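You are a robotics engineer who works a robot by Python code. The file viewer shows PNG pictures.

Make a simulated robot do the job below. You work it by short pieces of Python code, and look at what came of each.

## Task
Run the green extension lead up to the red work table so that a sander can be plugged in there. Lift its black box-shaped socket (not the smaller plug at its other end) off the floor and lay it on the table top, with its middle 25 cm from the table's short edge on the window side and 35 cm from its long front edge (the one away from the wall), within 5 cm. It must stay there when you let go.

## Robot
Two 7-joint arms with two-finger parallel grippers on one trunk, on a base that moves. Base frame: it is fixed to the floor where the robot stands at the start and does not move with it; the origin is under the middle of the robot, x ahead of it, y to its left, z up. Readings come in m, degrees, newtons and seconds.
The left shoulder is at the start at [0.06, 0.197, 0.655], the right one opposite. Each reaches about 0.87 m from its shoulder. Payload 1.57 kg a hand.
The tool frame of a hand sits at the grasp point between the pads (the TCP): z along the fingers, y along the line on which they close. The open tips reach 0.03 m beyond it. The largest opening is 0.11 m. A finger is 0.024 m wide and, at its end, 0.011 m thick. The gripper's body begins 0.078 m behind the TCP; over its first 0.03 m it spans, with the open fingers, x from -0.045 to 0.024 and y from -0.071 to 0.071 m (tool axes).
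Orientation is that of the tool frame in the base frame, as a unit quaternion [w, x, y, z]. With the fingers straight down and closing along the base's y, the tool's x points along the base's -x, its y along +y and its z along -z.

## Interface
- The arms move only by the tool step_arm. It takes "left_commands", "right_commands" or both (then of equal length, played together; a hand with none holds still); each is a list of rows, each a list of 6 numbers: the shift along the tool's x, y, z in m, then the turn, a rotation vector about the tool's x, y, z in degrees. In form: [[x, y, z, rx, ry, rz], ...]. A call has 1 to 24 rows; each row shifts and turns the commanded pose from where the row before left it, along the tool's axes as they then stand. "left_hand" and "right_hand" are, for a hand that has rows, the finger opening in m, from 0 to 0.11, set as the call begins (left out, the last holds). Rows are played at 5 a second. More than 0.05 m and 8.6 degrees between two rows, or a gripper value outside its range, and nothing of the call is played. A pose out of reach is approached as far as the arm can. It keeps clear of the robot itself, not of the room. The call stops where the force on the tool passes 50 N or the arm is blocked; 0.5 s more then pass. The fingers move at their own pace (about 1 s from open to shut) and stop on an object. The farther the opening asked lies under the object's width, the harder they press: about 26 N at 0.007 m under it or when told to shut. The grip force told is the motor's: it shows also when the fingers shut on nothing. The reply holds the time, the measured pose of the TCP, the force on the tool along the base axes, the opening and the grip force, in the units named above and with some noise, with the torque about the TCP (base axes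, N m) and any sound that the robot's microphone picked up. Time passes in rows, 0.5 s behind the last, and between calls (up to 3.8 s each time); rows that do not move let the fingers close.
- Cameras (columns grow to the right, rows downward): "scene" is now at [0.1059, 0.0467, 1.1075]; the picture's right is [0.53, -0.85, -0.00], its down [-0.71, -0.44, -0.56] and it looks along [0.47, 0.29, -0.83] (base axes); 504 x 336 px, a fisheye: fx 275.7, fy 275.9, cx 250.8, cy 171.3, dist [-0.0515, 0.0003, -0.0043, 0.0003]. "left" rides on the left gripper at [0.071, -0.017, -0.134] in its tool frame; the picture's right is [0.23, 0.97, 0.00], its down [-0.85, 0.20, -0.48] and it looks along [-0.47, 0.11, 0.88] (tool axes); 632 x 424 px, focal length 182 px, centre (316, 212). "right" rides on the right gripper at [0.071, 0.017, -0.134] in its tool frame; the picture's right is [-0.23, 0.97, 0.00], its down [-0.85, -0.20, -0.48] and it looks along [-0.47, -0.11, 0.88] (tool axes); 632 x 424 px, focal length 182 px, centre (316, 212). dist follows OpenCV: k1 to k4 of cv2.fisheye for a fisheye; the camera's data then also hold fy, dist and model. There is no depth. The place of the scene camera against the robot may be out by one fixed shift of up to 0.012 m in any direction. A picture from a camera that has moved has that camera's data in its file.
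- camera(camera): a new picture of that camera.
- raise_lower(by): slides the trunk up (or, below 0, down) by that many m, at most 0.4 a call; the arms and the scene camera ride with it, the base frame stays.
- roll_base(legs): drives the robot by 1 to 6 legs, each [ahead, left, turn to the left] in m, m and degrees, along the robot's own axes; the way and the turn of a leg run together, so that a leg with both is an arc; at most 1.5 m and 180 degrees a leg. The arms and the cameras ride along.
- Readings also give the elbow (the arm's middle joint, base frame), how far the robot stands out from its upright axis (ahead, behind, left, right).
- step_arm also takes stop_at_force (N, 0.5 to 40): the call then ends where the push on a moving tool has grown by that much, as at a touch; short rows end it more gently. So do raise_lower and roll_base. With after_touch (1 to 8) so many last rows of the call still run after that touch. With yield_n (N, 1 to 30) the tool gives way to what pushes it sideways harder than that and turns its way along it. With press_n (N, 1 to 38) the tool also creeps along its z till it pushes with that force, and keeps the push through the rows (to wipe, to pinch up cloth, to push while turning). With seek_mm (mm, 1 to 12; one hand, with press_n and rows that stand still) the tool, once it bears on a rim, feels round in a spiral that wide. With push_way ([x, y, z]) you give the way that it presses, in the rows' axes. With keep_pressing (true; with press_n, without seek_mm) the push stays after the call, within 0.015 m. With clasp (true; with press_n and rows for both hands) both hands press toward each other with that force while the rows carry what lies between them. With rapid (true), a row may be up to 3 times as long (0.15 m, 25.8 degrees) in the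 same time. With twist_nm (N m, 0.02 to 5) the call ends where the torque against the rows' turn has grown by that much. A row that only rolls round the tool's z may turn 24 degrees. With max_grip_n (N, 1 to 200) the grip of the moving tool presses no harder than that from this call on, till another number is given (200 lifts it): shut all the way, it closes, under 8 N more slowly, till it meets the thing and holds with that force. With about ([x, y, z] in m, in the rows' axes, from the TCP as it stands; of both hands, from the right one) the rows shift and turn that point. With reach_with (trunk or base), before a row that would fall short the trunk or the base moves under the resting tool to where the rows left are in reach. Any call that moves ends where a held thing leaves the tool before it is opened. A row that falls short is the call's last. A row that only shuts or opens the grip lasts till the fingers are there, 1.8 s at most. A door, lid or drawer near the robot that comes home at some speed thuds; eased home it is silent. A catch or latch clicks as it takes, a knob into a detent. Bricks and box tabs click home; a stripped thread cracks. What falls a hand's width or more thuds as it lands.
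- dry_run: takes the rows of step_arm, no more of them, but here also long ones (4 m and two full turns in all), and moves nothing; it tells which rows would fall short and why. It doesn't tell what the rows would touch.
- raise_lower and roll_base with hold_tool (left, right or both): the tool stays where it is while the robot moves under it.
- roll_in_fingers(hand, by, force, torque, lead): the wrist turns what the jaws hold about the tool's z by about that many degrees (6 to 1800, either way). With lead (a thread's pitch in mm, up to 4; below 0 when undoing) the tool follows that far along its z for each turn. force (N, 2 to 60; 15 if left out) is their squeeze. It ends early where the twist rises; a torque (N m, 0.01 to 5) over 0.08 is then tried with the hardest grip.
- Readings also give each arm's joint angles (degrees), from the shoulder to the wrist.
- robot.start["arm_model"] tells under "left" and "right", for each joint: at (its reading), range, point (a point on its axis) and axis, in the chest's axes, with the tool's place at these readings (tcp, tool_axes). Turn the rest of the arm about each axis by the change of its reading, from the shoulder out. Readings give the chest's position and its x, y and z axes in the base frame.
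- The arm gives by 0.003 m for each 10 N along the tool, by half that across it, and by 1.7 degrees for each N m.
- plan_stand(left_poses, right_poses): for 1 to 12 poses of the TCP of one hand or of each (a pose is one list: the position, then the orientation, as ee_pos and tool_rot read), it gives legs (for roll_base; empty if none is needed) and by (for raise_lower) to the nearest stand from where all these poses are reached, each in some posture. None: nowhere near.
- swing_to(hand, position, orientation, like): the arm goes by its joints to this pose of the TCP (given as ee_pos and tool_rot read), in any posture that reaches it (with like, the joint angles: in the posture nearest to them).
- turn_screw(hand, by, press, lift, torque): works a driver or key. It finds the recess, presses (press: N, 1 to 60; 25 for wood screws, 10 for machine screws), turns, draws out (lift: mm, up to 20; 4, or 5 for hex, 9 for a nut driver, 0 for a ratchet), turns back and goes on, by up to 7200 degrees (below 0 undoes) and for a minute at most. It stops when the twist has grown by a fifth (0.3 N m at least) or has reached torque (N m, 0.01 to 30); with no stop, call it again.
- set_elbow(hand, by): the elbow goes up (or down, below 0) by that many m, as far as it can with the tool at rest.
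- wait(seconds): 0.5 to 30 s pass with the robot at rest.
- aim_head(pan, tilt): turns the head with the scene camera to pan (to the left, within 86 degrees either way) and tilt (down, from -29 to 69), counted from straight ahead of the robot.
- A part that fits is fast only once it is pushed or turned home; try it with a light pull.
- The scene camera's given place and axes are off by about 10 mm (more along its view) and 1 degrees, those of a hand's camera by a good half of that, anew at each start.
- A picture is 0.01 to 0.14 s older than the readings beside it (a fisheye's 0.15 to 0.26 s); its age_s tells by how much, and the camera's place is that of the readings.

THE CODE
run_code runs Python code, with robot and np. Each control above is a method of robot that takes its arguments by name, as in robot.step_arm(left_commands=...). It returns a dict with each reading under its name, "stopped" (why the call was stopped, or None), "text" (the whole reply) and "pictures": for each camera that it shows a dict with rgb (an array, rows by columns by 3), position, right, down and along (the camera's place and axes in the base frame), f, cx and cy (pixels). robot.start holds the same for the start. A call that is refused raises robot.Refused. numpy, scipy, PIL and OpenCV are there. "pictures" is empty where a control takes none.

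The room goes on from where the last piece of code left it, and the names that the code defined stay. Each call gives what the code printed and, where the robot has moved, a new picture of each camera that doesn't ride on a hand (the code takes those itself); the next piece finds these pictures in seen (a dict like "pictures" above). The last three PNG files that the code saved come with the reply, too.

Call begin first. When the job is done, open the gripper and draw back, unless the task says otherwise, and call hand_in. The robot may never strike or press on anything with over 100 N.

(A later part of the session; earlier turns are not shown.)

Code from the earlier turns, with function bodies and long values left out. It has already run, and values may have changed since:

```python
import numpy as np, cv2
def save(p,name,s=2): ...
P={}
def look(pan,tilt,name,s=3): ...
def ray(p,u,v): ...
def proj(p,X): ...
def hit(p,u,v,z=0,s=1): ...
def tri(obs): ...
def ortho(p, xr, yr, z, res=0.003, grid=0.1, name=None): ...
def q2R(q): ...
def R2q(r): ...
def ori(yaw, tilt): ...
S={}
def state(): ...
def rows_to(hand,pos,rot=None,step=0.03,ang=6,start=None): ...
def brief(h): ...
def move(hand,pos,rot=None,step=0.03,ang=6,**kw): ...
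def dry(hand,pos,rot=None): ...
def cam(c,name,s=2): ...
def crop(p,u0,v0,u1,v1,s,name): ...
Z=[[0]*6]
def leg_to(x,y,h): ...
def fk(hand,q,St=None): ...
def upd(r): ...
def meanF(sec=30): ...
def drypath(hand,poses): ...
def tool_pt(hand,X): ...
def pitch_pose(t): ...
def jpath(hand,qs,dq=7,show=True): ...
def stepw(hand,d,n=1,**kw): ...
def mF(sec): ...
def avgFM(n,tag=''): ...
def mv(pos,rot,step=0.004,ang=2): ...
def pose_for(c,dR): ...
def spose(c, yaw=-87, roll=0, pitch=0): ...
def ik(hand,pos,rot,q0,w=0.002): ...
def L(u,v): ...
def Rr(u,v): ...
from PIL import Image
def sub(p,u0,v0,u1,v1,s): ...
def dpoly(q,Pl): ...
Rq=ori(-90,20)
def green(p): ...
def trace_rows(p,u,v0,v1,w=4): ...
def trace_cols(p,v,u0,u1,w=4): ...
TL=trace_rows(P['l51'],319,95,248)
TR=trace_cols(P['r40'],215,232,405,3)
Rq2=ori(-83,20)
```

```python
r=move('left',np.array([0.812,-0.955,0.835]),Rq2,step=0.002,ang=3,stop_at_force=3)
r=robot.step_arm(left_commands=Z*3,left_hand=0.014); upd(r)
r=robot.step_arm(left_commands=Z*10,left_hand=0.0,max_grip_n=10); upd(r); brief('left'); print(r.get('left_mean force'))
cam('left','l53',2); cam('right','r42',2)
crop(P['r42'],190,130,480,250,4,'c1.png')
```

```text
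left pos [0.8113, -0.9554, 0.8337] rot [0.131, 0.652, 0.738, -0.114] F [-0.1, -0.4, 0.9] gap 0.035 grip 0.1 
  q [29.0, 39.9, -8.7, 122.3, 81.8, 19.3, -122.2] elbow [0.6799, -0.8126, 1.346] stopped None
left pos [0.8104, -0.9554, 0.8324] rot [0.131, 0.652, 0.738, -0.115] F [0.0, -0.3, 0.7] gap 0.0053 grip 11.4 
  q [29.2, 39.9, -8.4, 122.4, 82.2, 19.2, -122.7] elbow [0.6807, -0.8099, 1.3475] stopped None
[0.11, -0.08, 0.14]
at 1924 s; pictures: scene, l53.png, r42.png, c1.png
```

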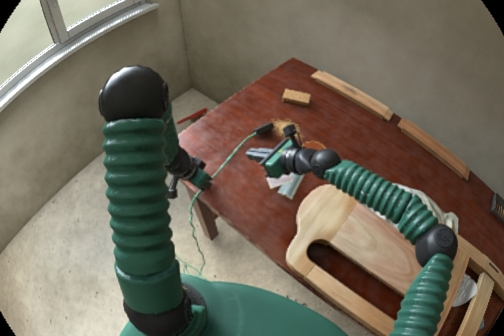

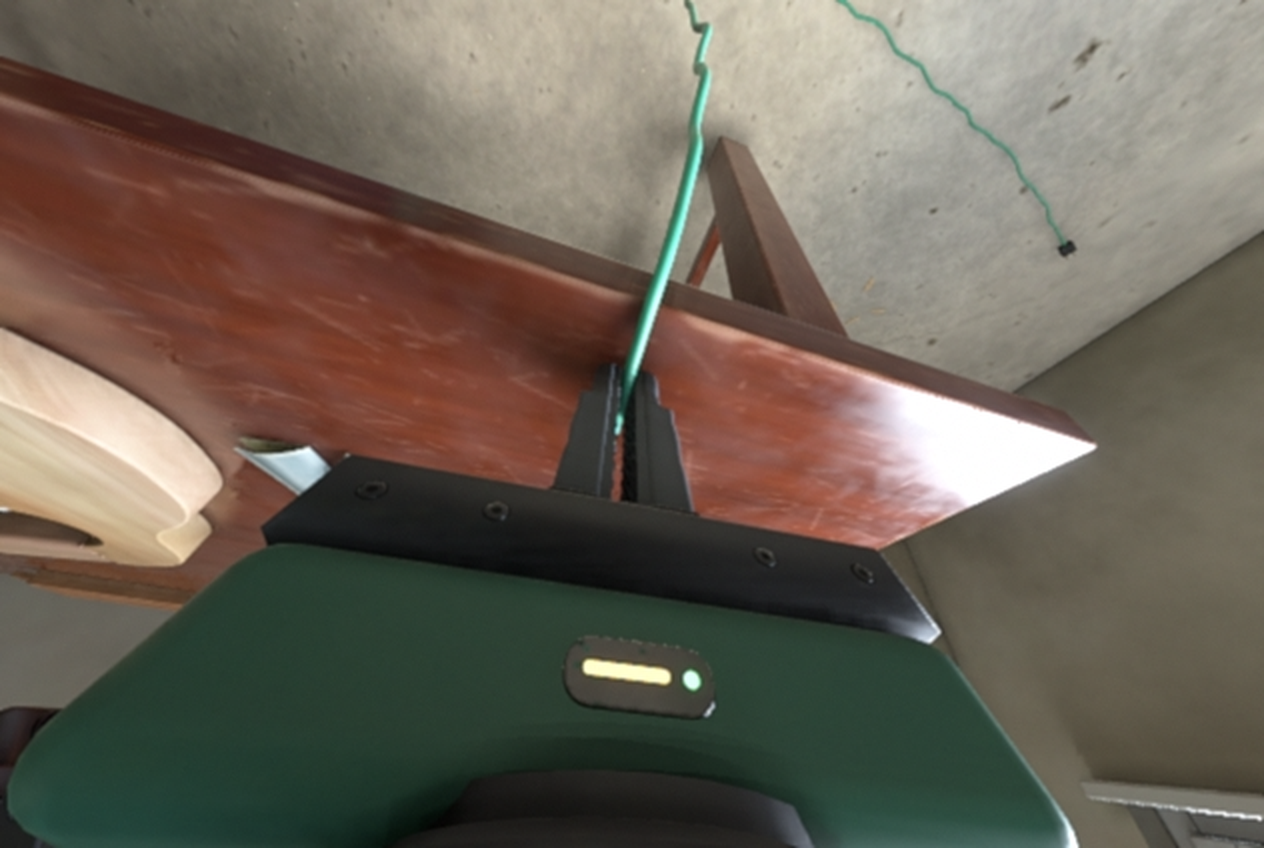

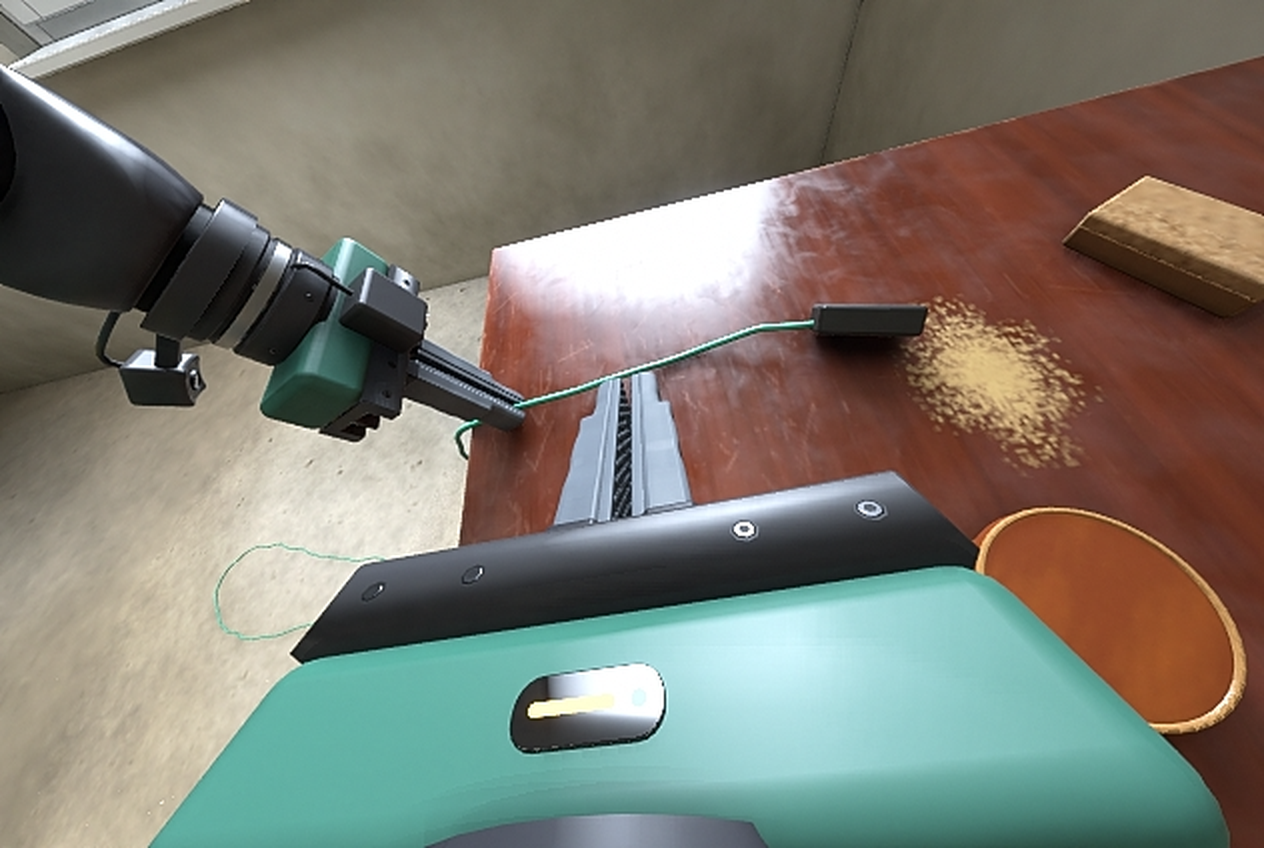

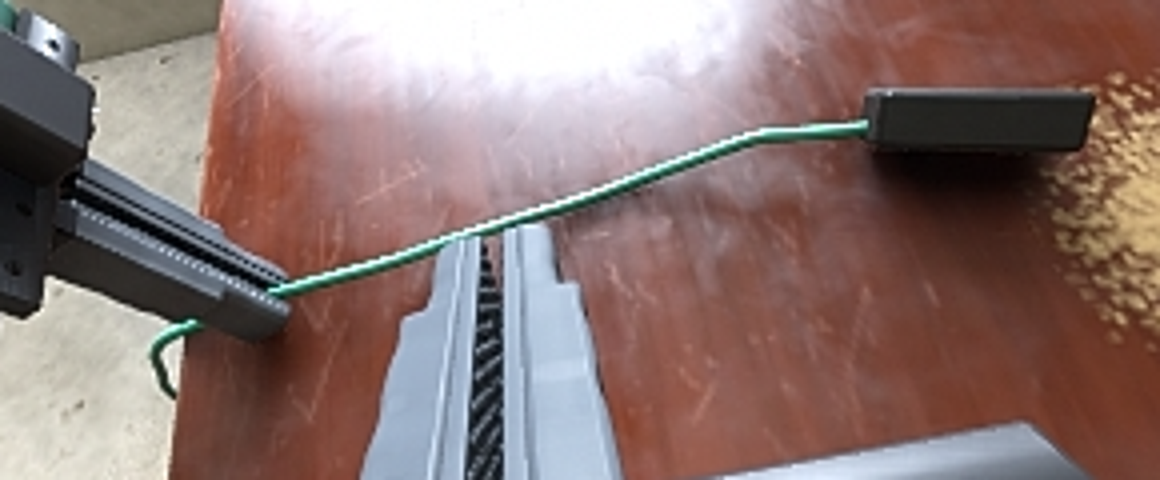

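```python
from scipy.spatial.transform import Rotation as Rot
Ent=np.array([0.846,-1.222,0.0])
T0=np.array([0.811,-0.955,0.839])
def arcpose(d,z=0.839):
    Rz=Rot.from_euler('z',-d,degrees=True)
    p=Ent+Rz.apply(T0-Ent); p[2]=z
    return p, Rz*Rq2
print(drypath('left',[arcpose(d) for d in (0,10,20,30)]))
r=move('left',*arcpose(0),step=0.002,ang=1)
for d in (10,20):
    r=move('left',*arcpose(d),step=0.004,ang=1,stop_at_force=4)
r=robot.wait(seconds=3); print(r['left_mean force'])
cam('left','l54',2); cam('right','r43',2); cam('scene','s54',2)
```

```text
4 every row is in reach
True
left pos [0.8117, -0.9545, 0.8406] rot [0.131, 0.652, 0.738, -0.115] F [-0.3, 0.2, -1.6] gap 0.0053 grip 11.4 
  q [28.5, 38.5, -9.6, 122.7, 79.4, 20.0, -119.9] elbow [0.6761, -0.8075, 1.3526] stopped None
left pos [0.8589, -0.9526, 0.8389] rot [0.115, 0.714, 0.679, -0.128] F [0.4, 1.1, -0.1] gap 0.0053 grip 11.0 
  q [28.7, 44.6, -16.6, 110.6, 64.8, 32.0, -116.3] elbow [0.6935, -0.8186, 1.3271] stopped None
left pos [0.9017, -0.9599, 0.841] rot [0.112, 0.772, 0.612, -0.134] F [-0.8, 0.3, 0.6] gap 0.0053 grip 11.2 
  q [31.5, 50.3, -18.4, 97.5, 56.1, 40.9, -117.4] elbow [0.7172, -0.8221, 1.3035] stopped None
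[-0.32, 0.68, -0.07]
at 1933 s; pictures: scene, l54.png, r43.png, s54.png
```

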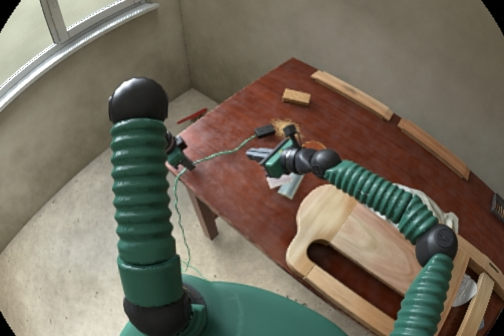

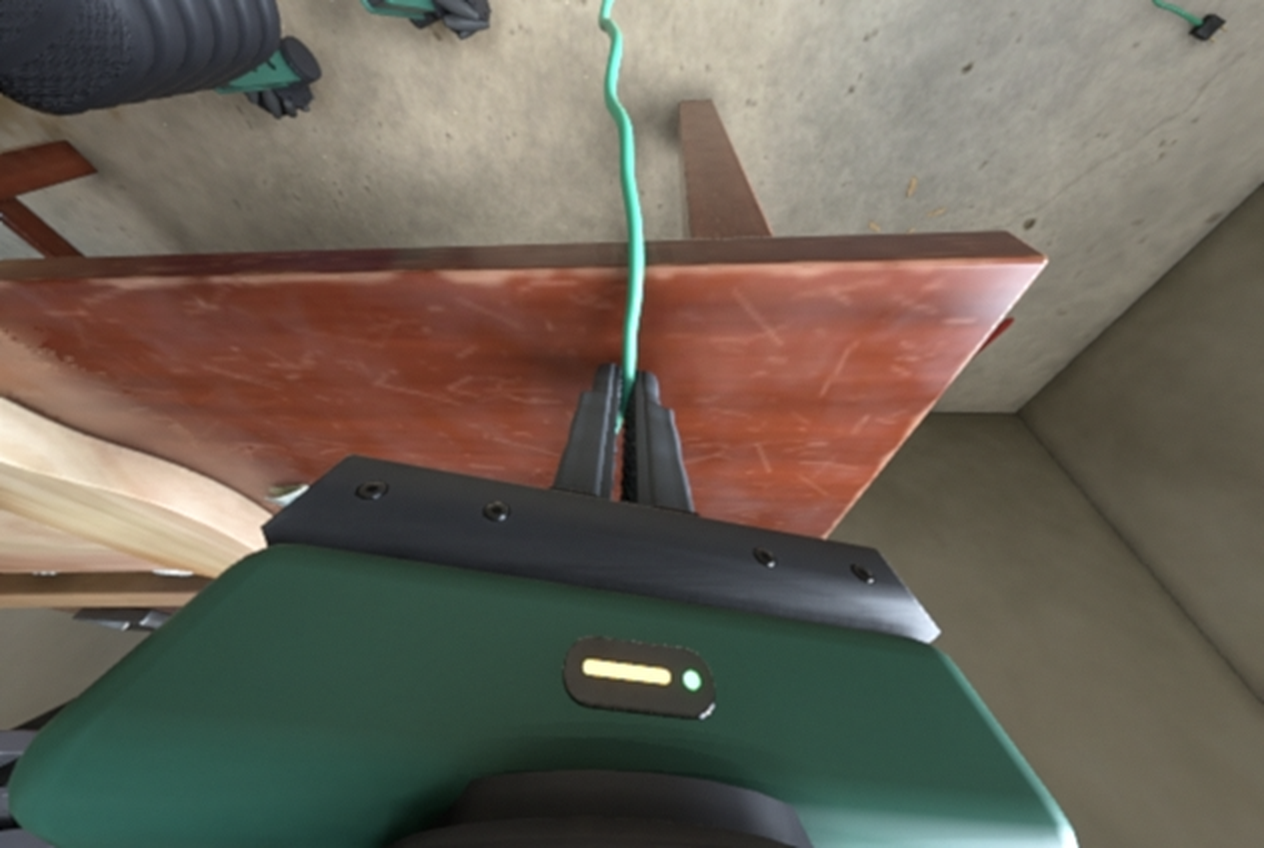

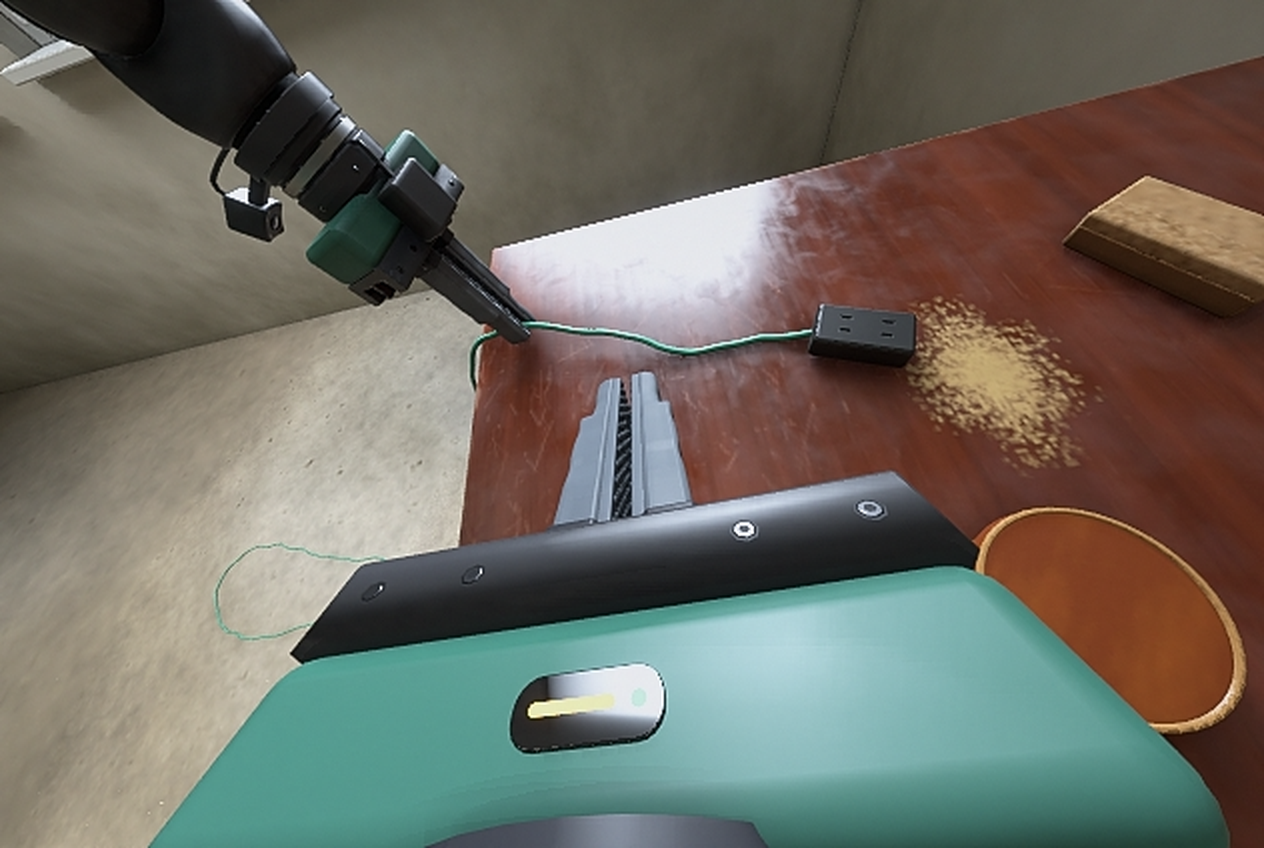

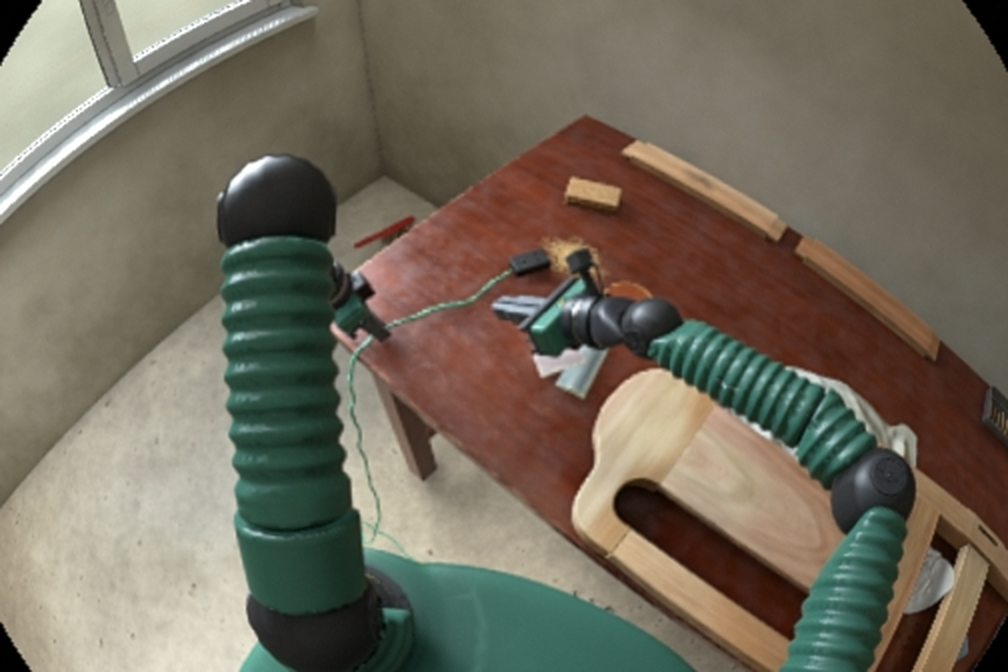

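```python
crop(P['r43'],385,135,475,200,12,'c1.png')
crop(P['r43'],220,140,420,210,6,'c2.png')
r=robot.wait(seconds=8); print(r['left_mean force'],r['left_ee_pos'])
```

```text
[-0.51, 0.55, -0.11] [0.9016, -0.9599, 0.8411]
at 1941 s; pictures: scene, c1.png, c2.png
```

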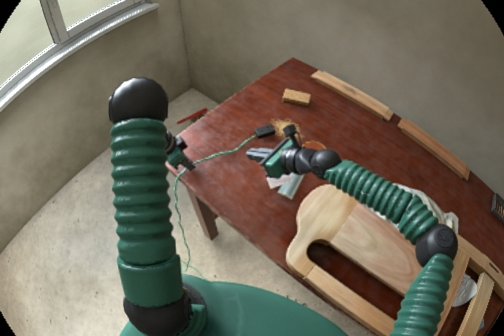

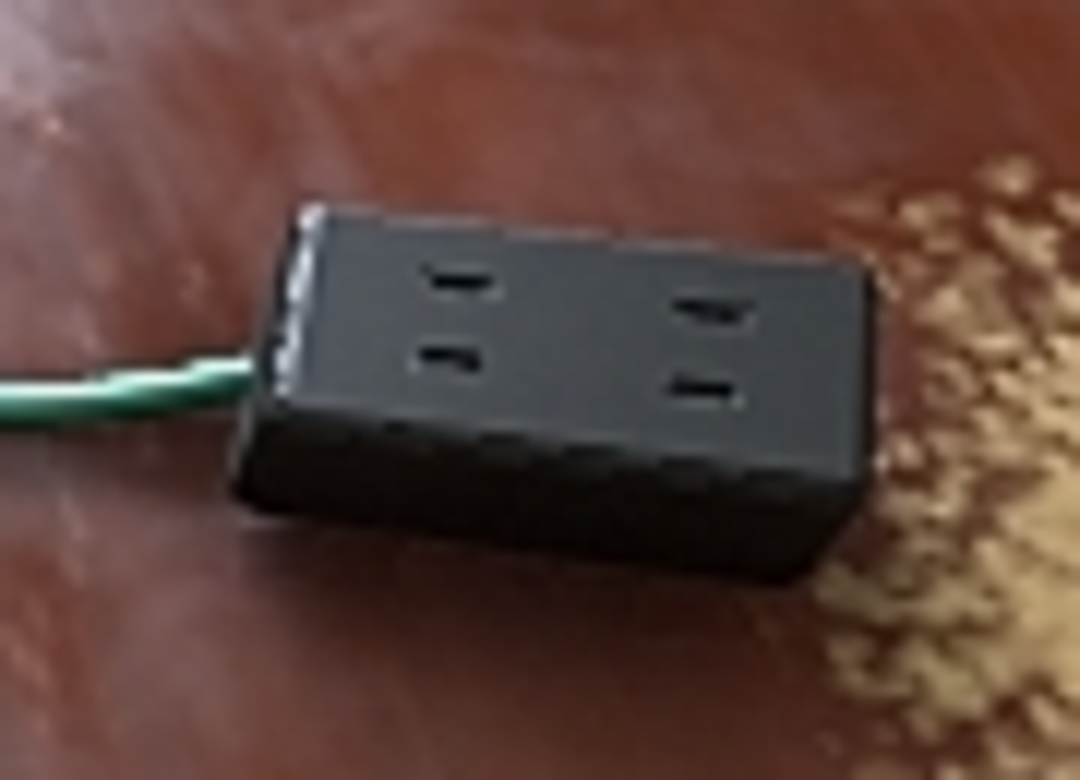

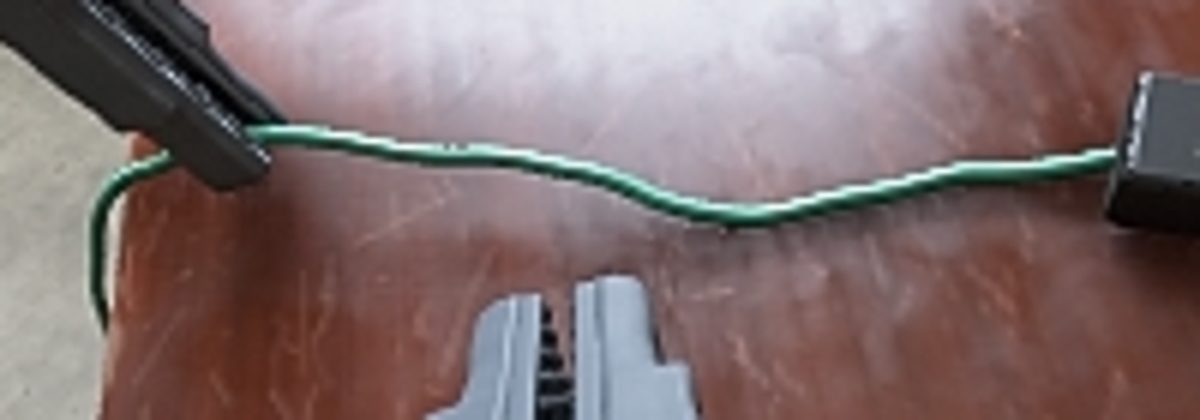

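```python
pr=P['r43']
for z in (0.822,0.828):
    cs=[hit(pr,385+u/12,135+v/12,z) for u,v in ((312,205),(275,400),(862,478),(868,262))]
    print(z,np.round(cs,3).tolist(),np.mean(cs,0))
print('bottom',[np.round(hit(pr,385+u/12,135+v/12,0.8),3) for u,v in ((235,500),(800,582))])
print('cross',hit(P['l54'],638,268,0.803,2),'pinch',hit(P['l54'],630,375,0.82,2))
print('scene', hit(P['s54'],530,262,0.815,2))
```

```text
0.822 [[0.859, -1.234, 0.822], [0.828, -1.22, 0.822], [0.803, -1.28, 0.822], [0.835, -1.293, 0.822]] [ 0.8312 -1.2568  0.822 ]
0.828 [[0.854, -1.231, 0.828], [0.824, -1.218, 0.828], [0.799, -1.276, 0.828], [0.83, -1.288, 0.828]] [ 0.8267 -1.2532  0.828 ]
bottom [array([ 0.829, -1.221,  0.8  ]), array([ 0.803, -1.283,  0.8  ])]
cross [ 0.9043 -0.9107  0.803 ] pinch [ 0.9018 -0.9502  0.82  ]
scene [ 0.865  -1.2871  0.815 ]
at 1941 s; pictures: none, as the robot has not moved
```

```python
p20,R20=arcpose(20)
def ff(sec=6):
    r=robot.wait(seconds=sec); upd(r); return np.array(r['left_mean force']),np.array(r['left_ee_pos'])
def nudge(d,n=3):
    Rw=q2R(S['left_tool_rot']) if not isinstance(q2R(S['left_tool_rot']),Rot) else q2R(S['left_tool_rot'])
    Rw=Rw if isinstance(Rw,Rot) else Rot.from_matrix(Rw)
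    dl=Rw.inv().apply(np.array(d,float))/n
    r=robot.step_arm(left_commands=[list(dl)+[0,0,0]]*n); upd(r); return r
state()
for d in ([-0.002,0,-0.002],[-0.002,0.001,-0.002],[0,0.002,0],[0,0.002,0]):
    nudge(d); print(*ff(6))
cam('right','r44',2)
```

```text
[-0.25 -0.13  0.32] [ 0.9016 -0.9594  0.8367]
[-0.14 -0.14  0.36] [ 0.8995 -0.9581  0.836 ]
[-0.07 -0.08  0.51] [ 0.8992 -0.9561  0.8353]
[-0.13 -0.22  0.45] [ 0.8981 -0.9543  0.8355]
at 1969 s; pictures: scene, r44.png
```

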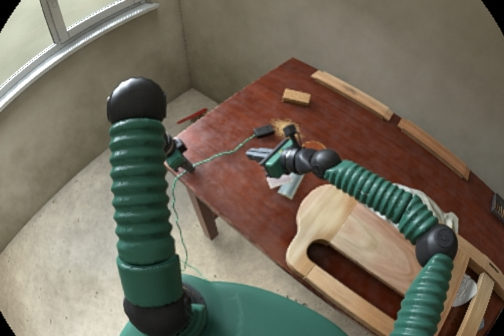

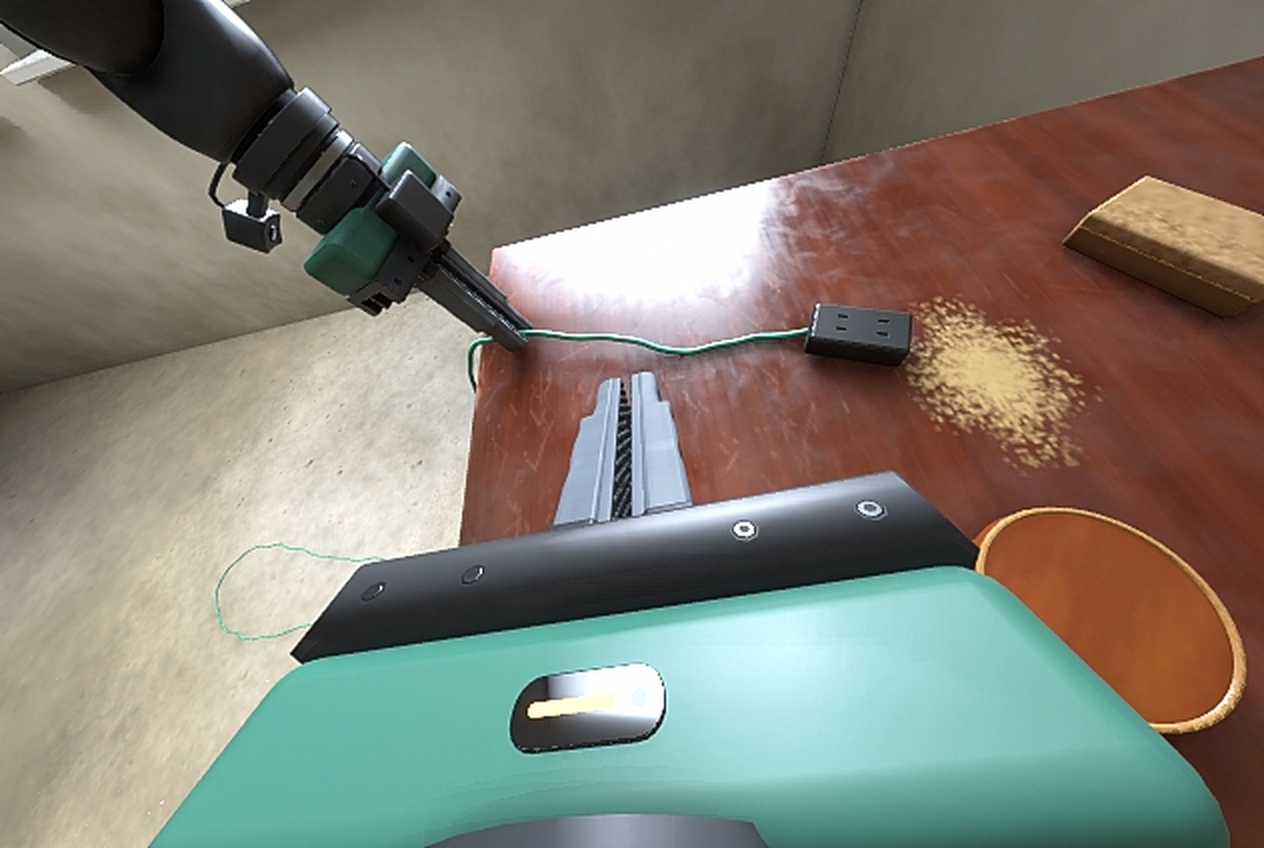

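```python
nudge([0,0,0.0025]); print(*ff(5))
cam('right','r45',2)
r=robot.step_arm(left_commands=Z*6,left_hand=0.016); upd(r)
cam('right','r46',2)
print(*ff(10)); brief('left')
cam('right','r47',2); cam('left','l55',2)
a=np.vstack([sub(P[k],215,135,475,205,5) for k in ('r45','r46','r47')]); Image.fromarray(a).save('cmp.png')
```

```text
[ 0.03  0.91 -0.11] [ 0.8985 -0.9551  0.8376]
[-0.03  0.01  0.07] [ 0.8982 -0.9544  0.8378]
left pos [0.8982, -0.9544, 0.8378] rot [0.111, 0.771, 0.612, -0.134] F [-0.8, -0.2, 0.0] gap 0.0162 grip 0.1 
  q [32.0, 49.7, -17.8, 99.2, 56.6, 39.9, -118.6] elbow [0.7147, -0.8207, 1.3022] stopped None
at 1987 s; pictures: scene, r47.png, l55.png, cmp.png
```

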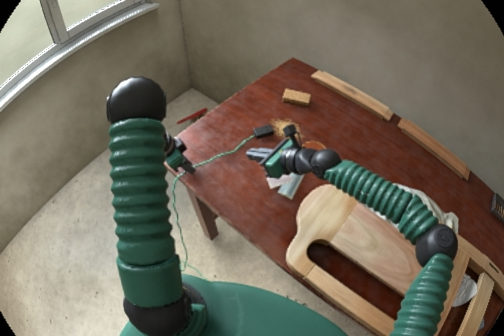

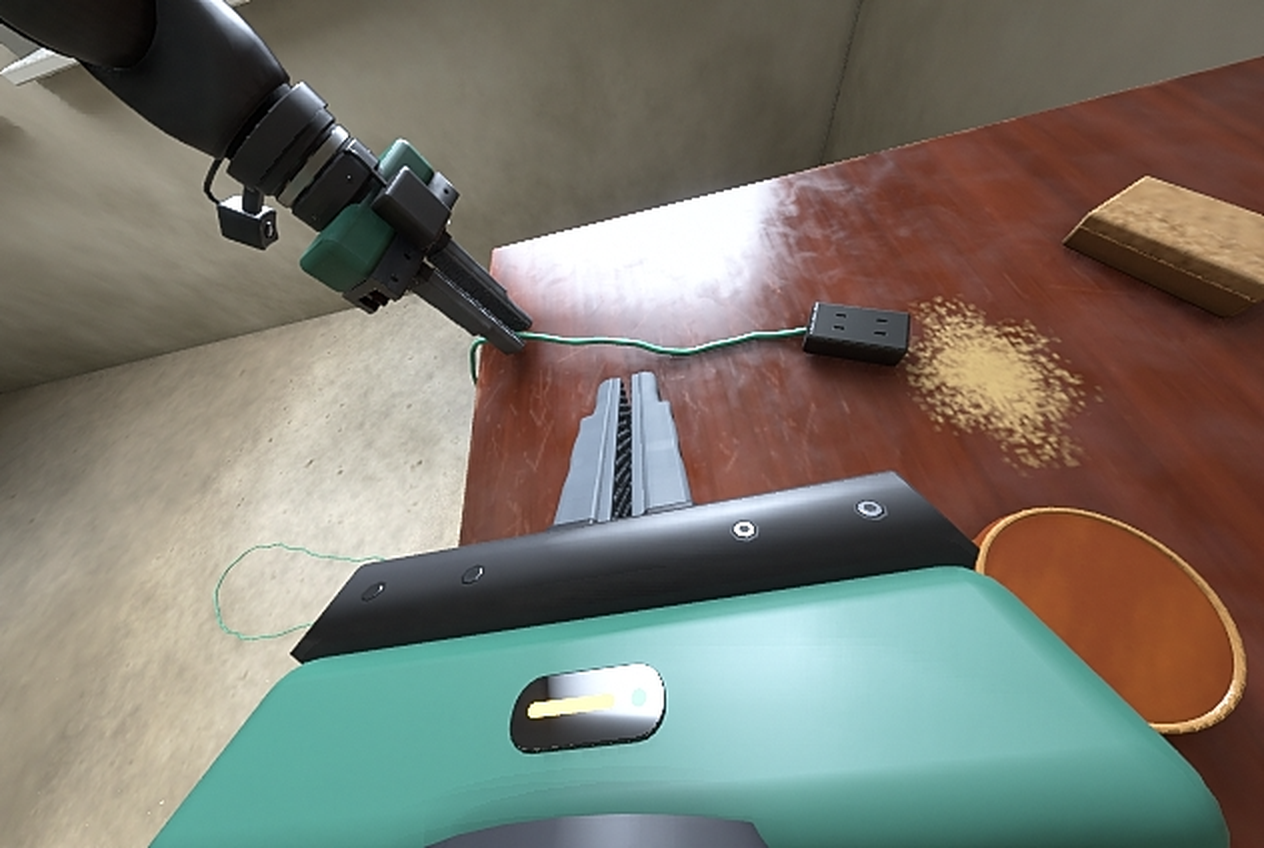

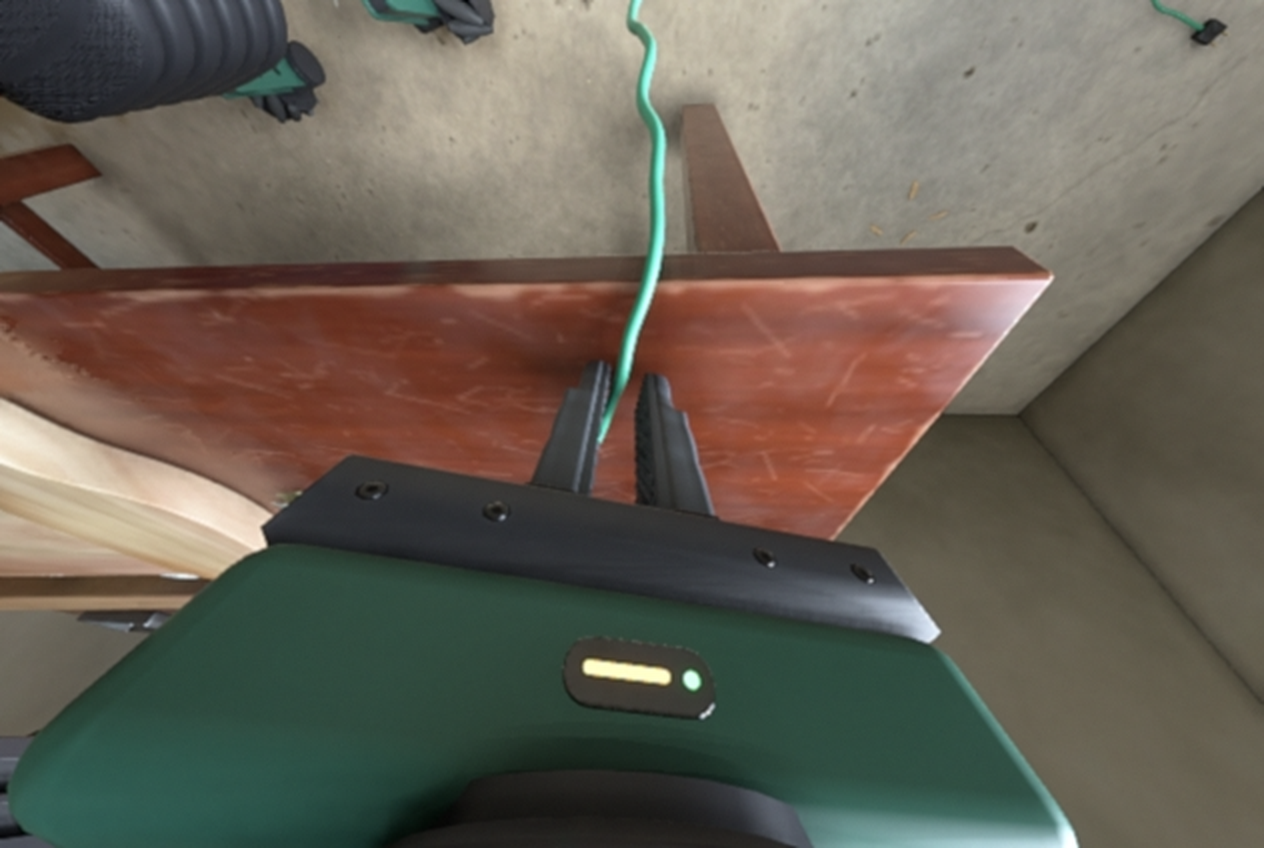

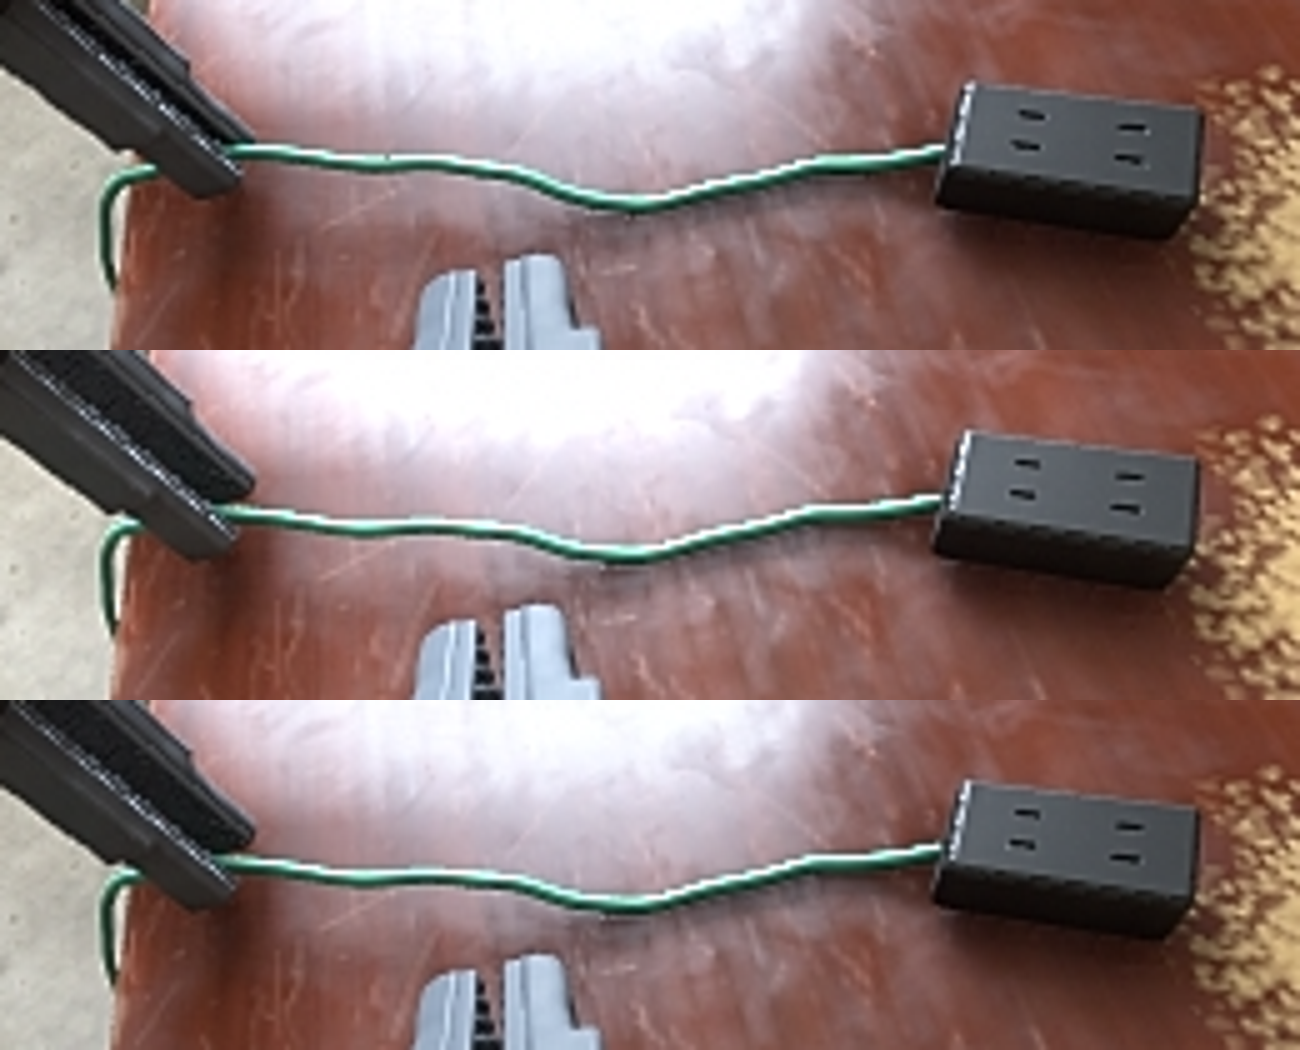

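```python
r=robot.step_arm(left_commands=Z*6,left_hand=0.030); upd(r)
cam('right','r48',2); cam('left','l56',2)
print(*ff(30))
cam('right','r49',2); cam('left','l57',2)
a=np.vstack([sub(P[k],215,135,475,205,5) for k in ('r47','r48','r49')]); Image.fromarray(a).save('cmp.png')
```

```text
[-0.04 -0.03 -0.05] [ 0.8983 -0.955   0.8379]
at 2019 s; pictures: scene, r49.png, l57.png, cmp.png
```

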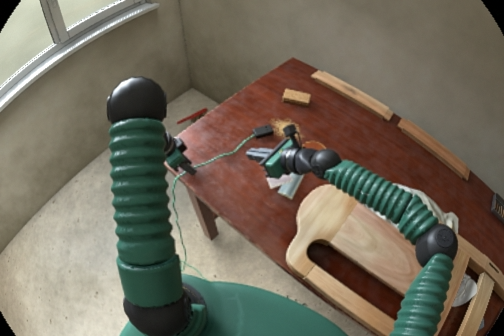

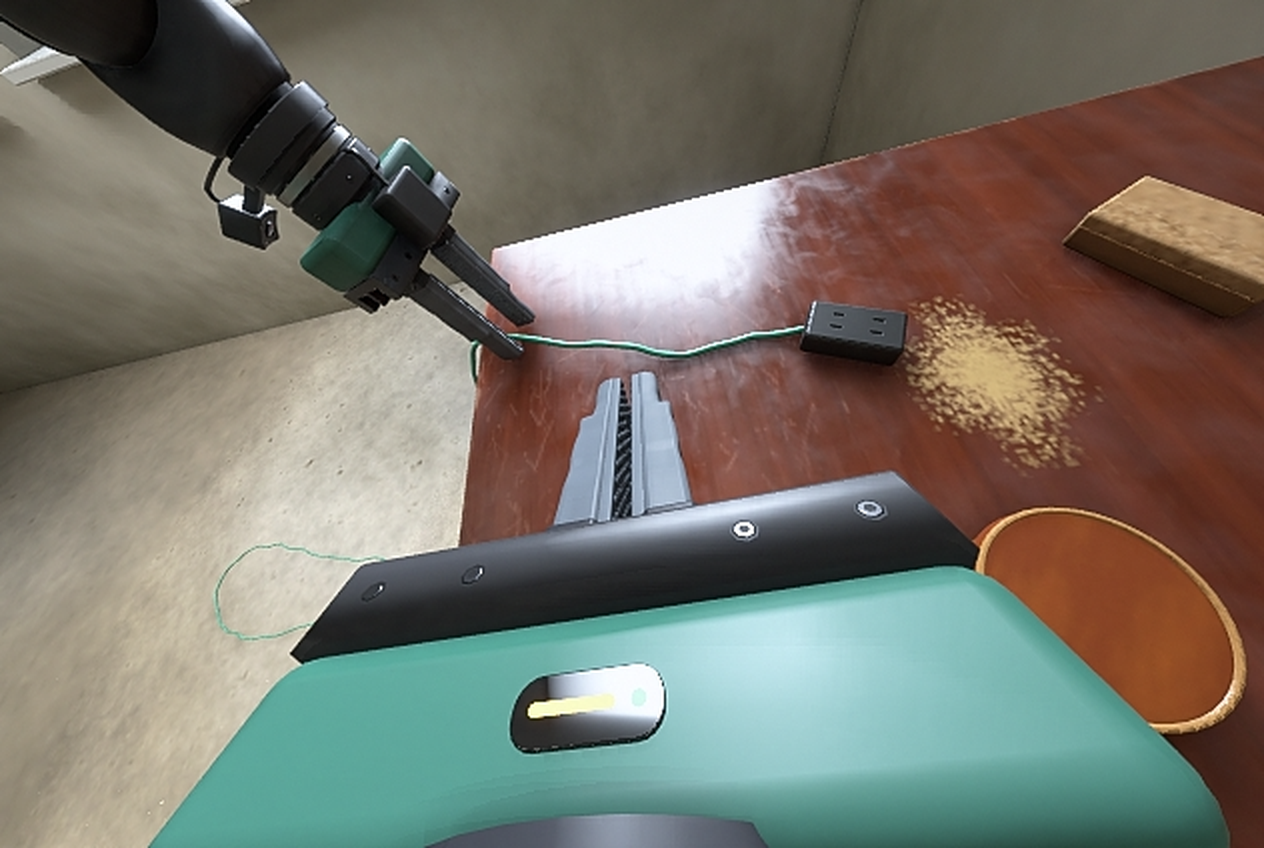

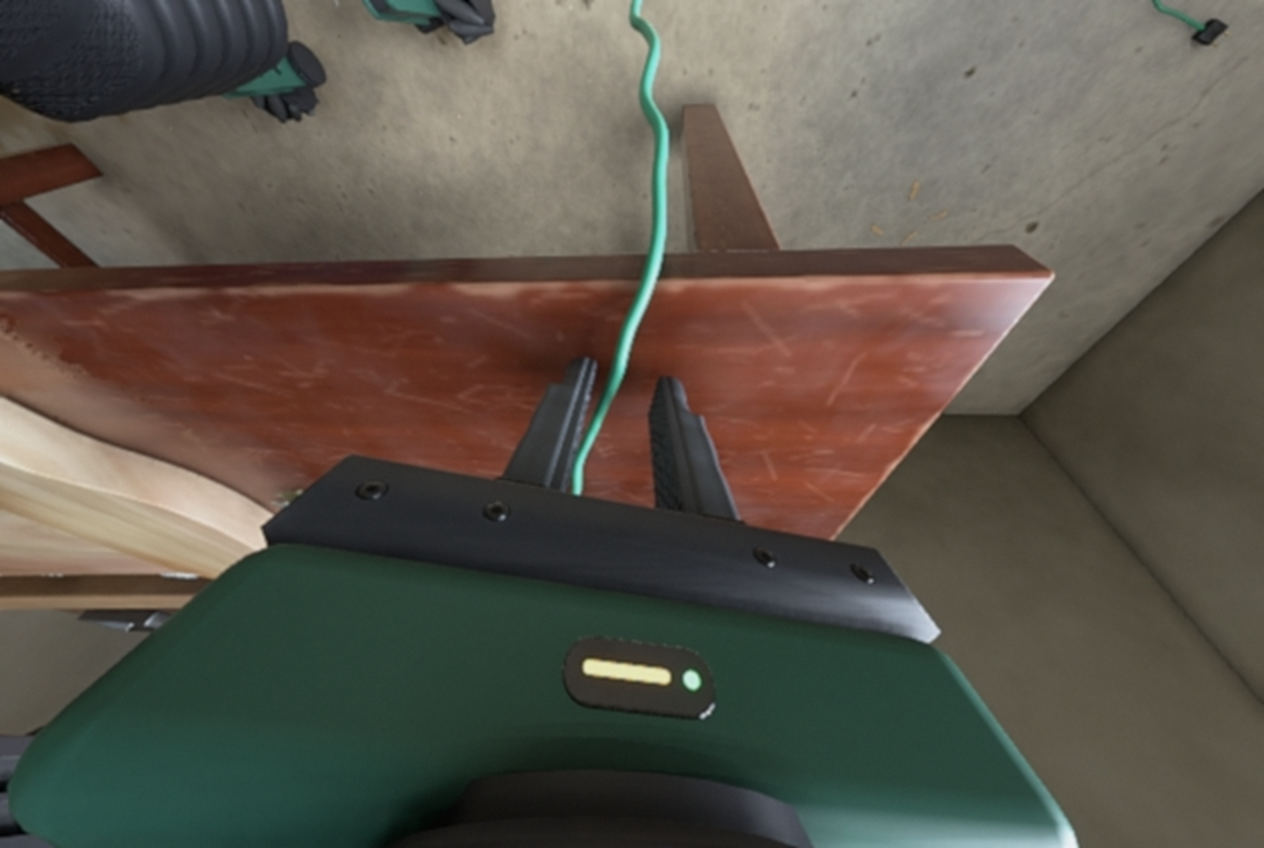

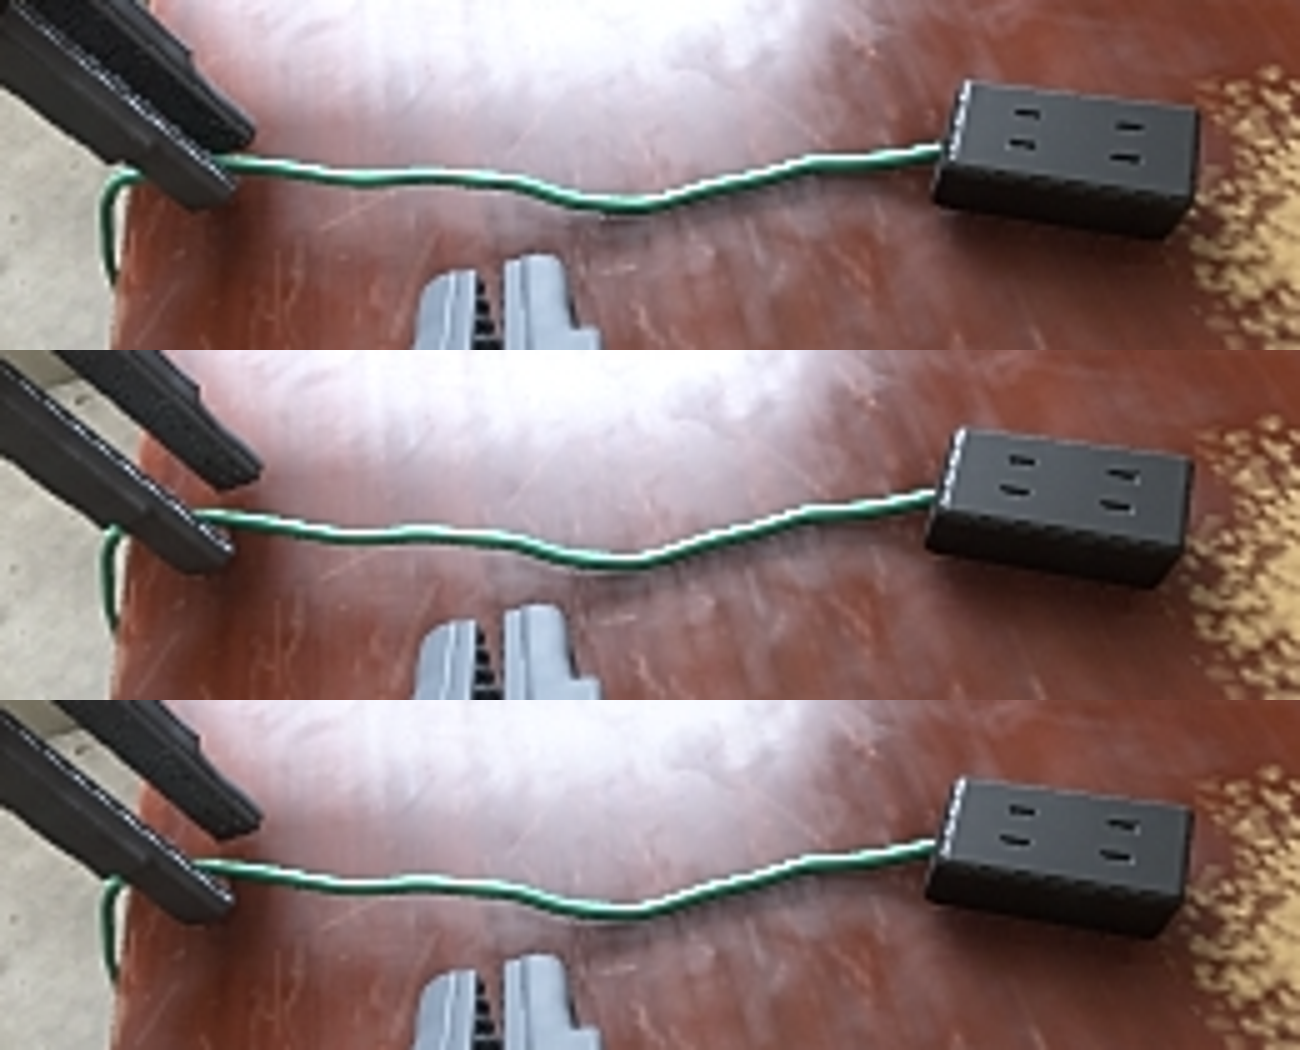

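```python
r=robot.step_arm(left_commands=Z*6,left_hand=0.05); upd(r)
print(*ff(8)); cam('right','r50',2)
def shift(a,b,box):
    import cv2
    u0,v0,u1,v1=box
    A_=cv2.cvtColor(P[a]['rgb'][v0:v1,u0:u1],cv2.COLOR_RGB2GRAY).astype(np.float32); B_=cv2.cvtColor(P[b]['rgb'][v0:v1,u0:u1],cv2.COLOR_RGB2GRAY).astype(np.float32)
    w=np.eye(2,3,dtype=np.float32)
    cc,w=cv2.findTransformECC(A_,B_,w,cv2.MOTION_TRANSLATION,(3,100,1e-6),None,1)
    return np.round(w[:,2],2),round(cc,3)
box=(392,145,452,185)
print('r47-r48',shift('r47','r48',box),'r48-r49',shift('r48','r49',box),'r49-r50',shift('r49','r50',box))
if np.abs(shift('r49','r50',box)[0]).max()<0.7:
    r=robot.step_arm(left_commands=[[0,0,-0.004,0,0,0]]*8+[[0,0,-0.01,0,0,0]]*6); upd(r); brief('left')
    print(*ff(10)); cam('left','l58',2); cam('right','r51',2)
    print('r50-r51',shift('r50','r51',box))
```

```text
[-0.02 -0.02 -0.01] [ 0.8987 -0.955   0.8381]
r47-r48 (array([-1.33, -0.55], dtype=float32), 0.94) r48-r49 (array([0.02, 0.01], dtype=float32), 0.999) r49-r50 (array([-0.02, -0.01], dtype=float32), 0.999)
left pos [0.9071, -0.9233, 0.9263] rot [0.11, 0.771, 0.613, -0.134] F [0.7, -0.4, 0.0] gap 0.0501 grip 0.1 
  q [30.7, 38.3, -24.8, 102.0, 48.8, 49.2, -113.8] elbow [0.6847, -0.7939, 1.3527] stopped None
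[ 0.03 -0.02 -0.06] [ 0.9074 -0.9235  0.9259]
r50-r51 (array([-0.01, -0.01], dtype=float32), 0.998)
at 2041 s; pictures: scene, r50.png, l58.png, r51.png
```

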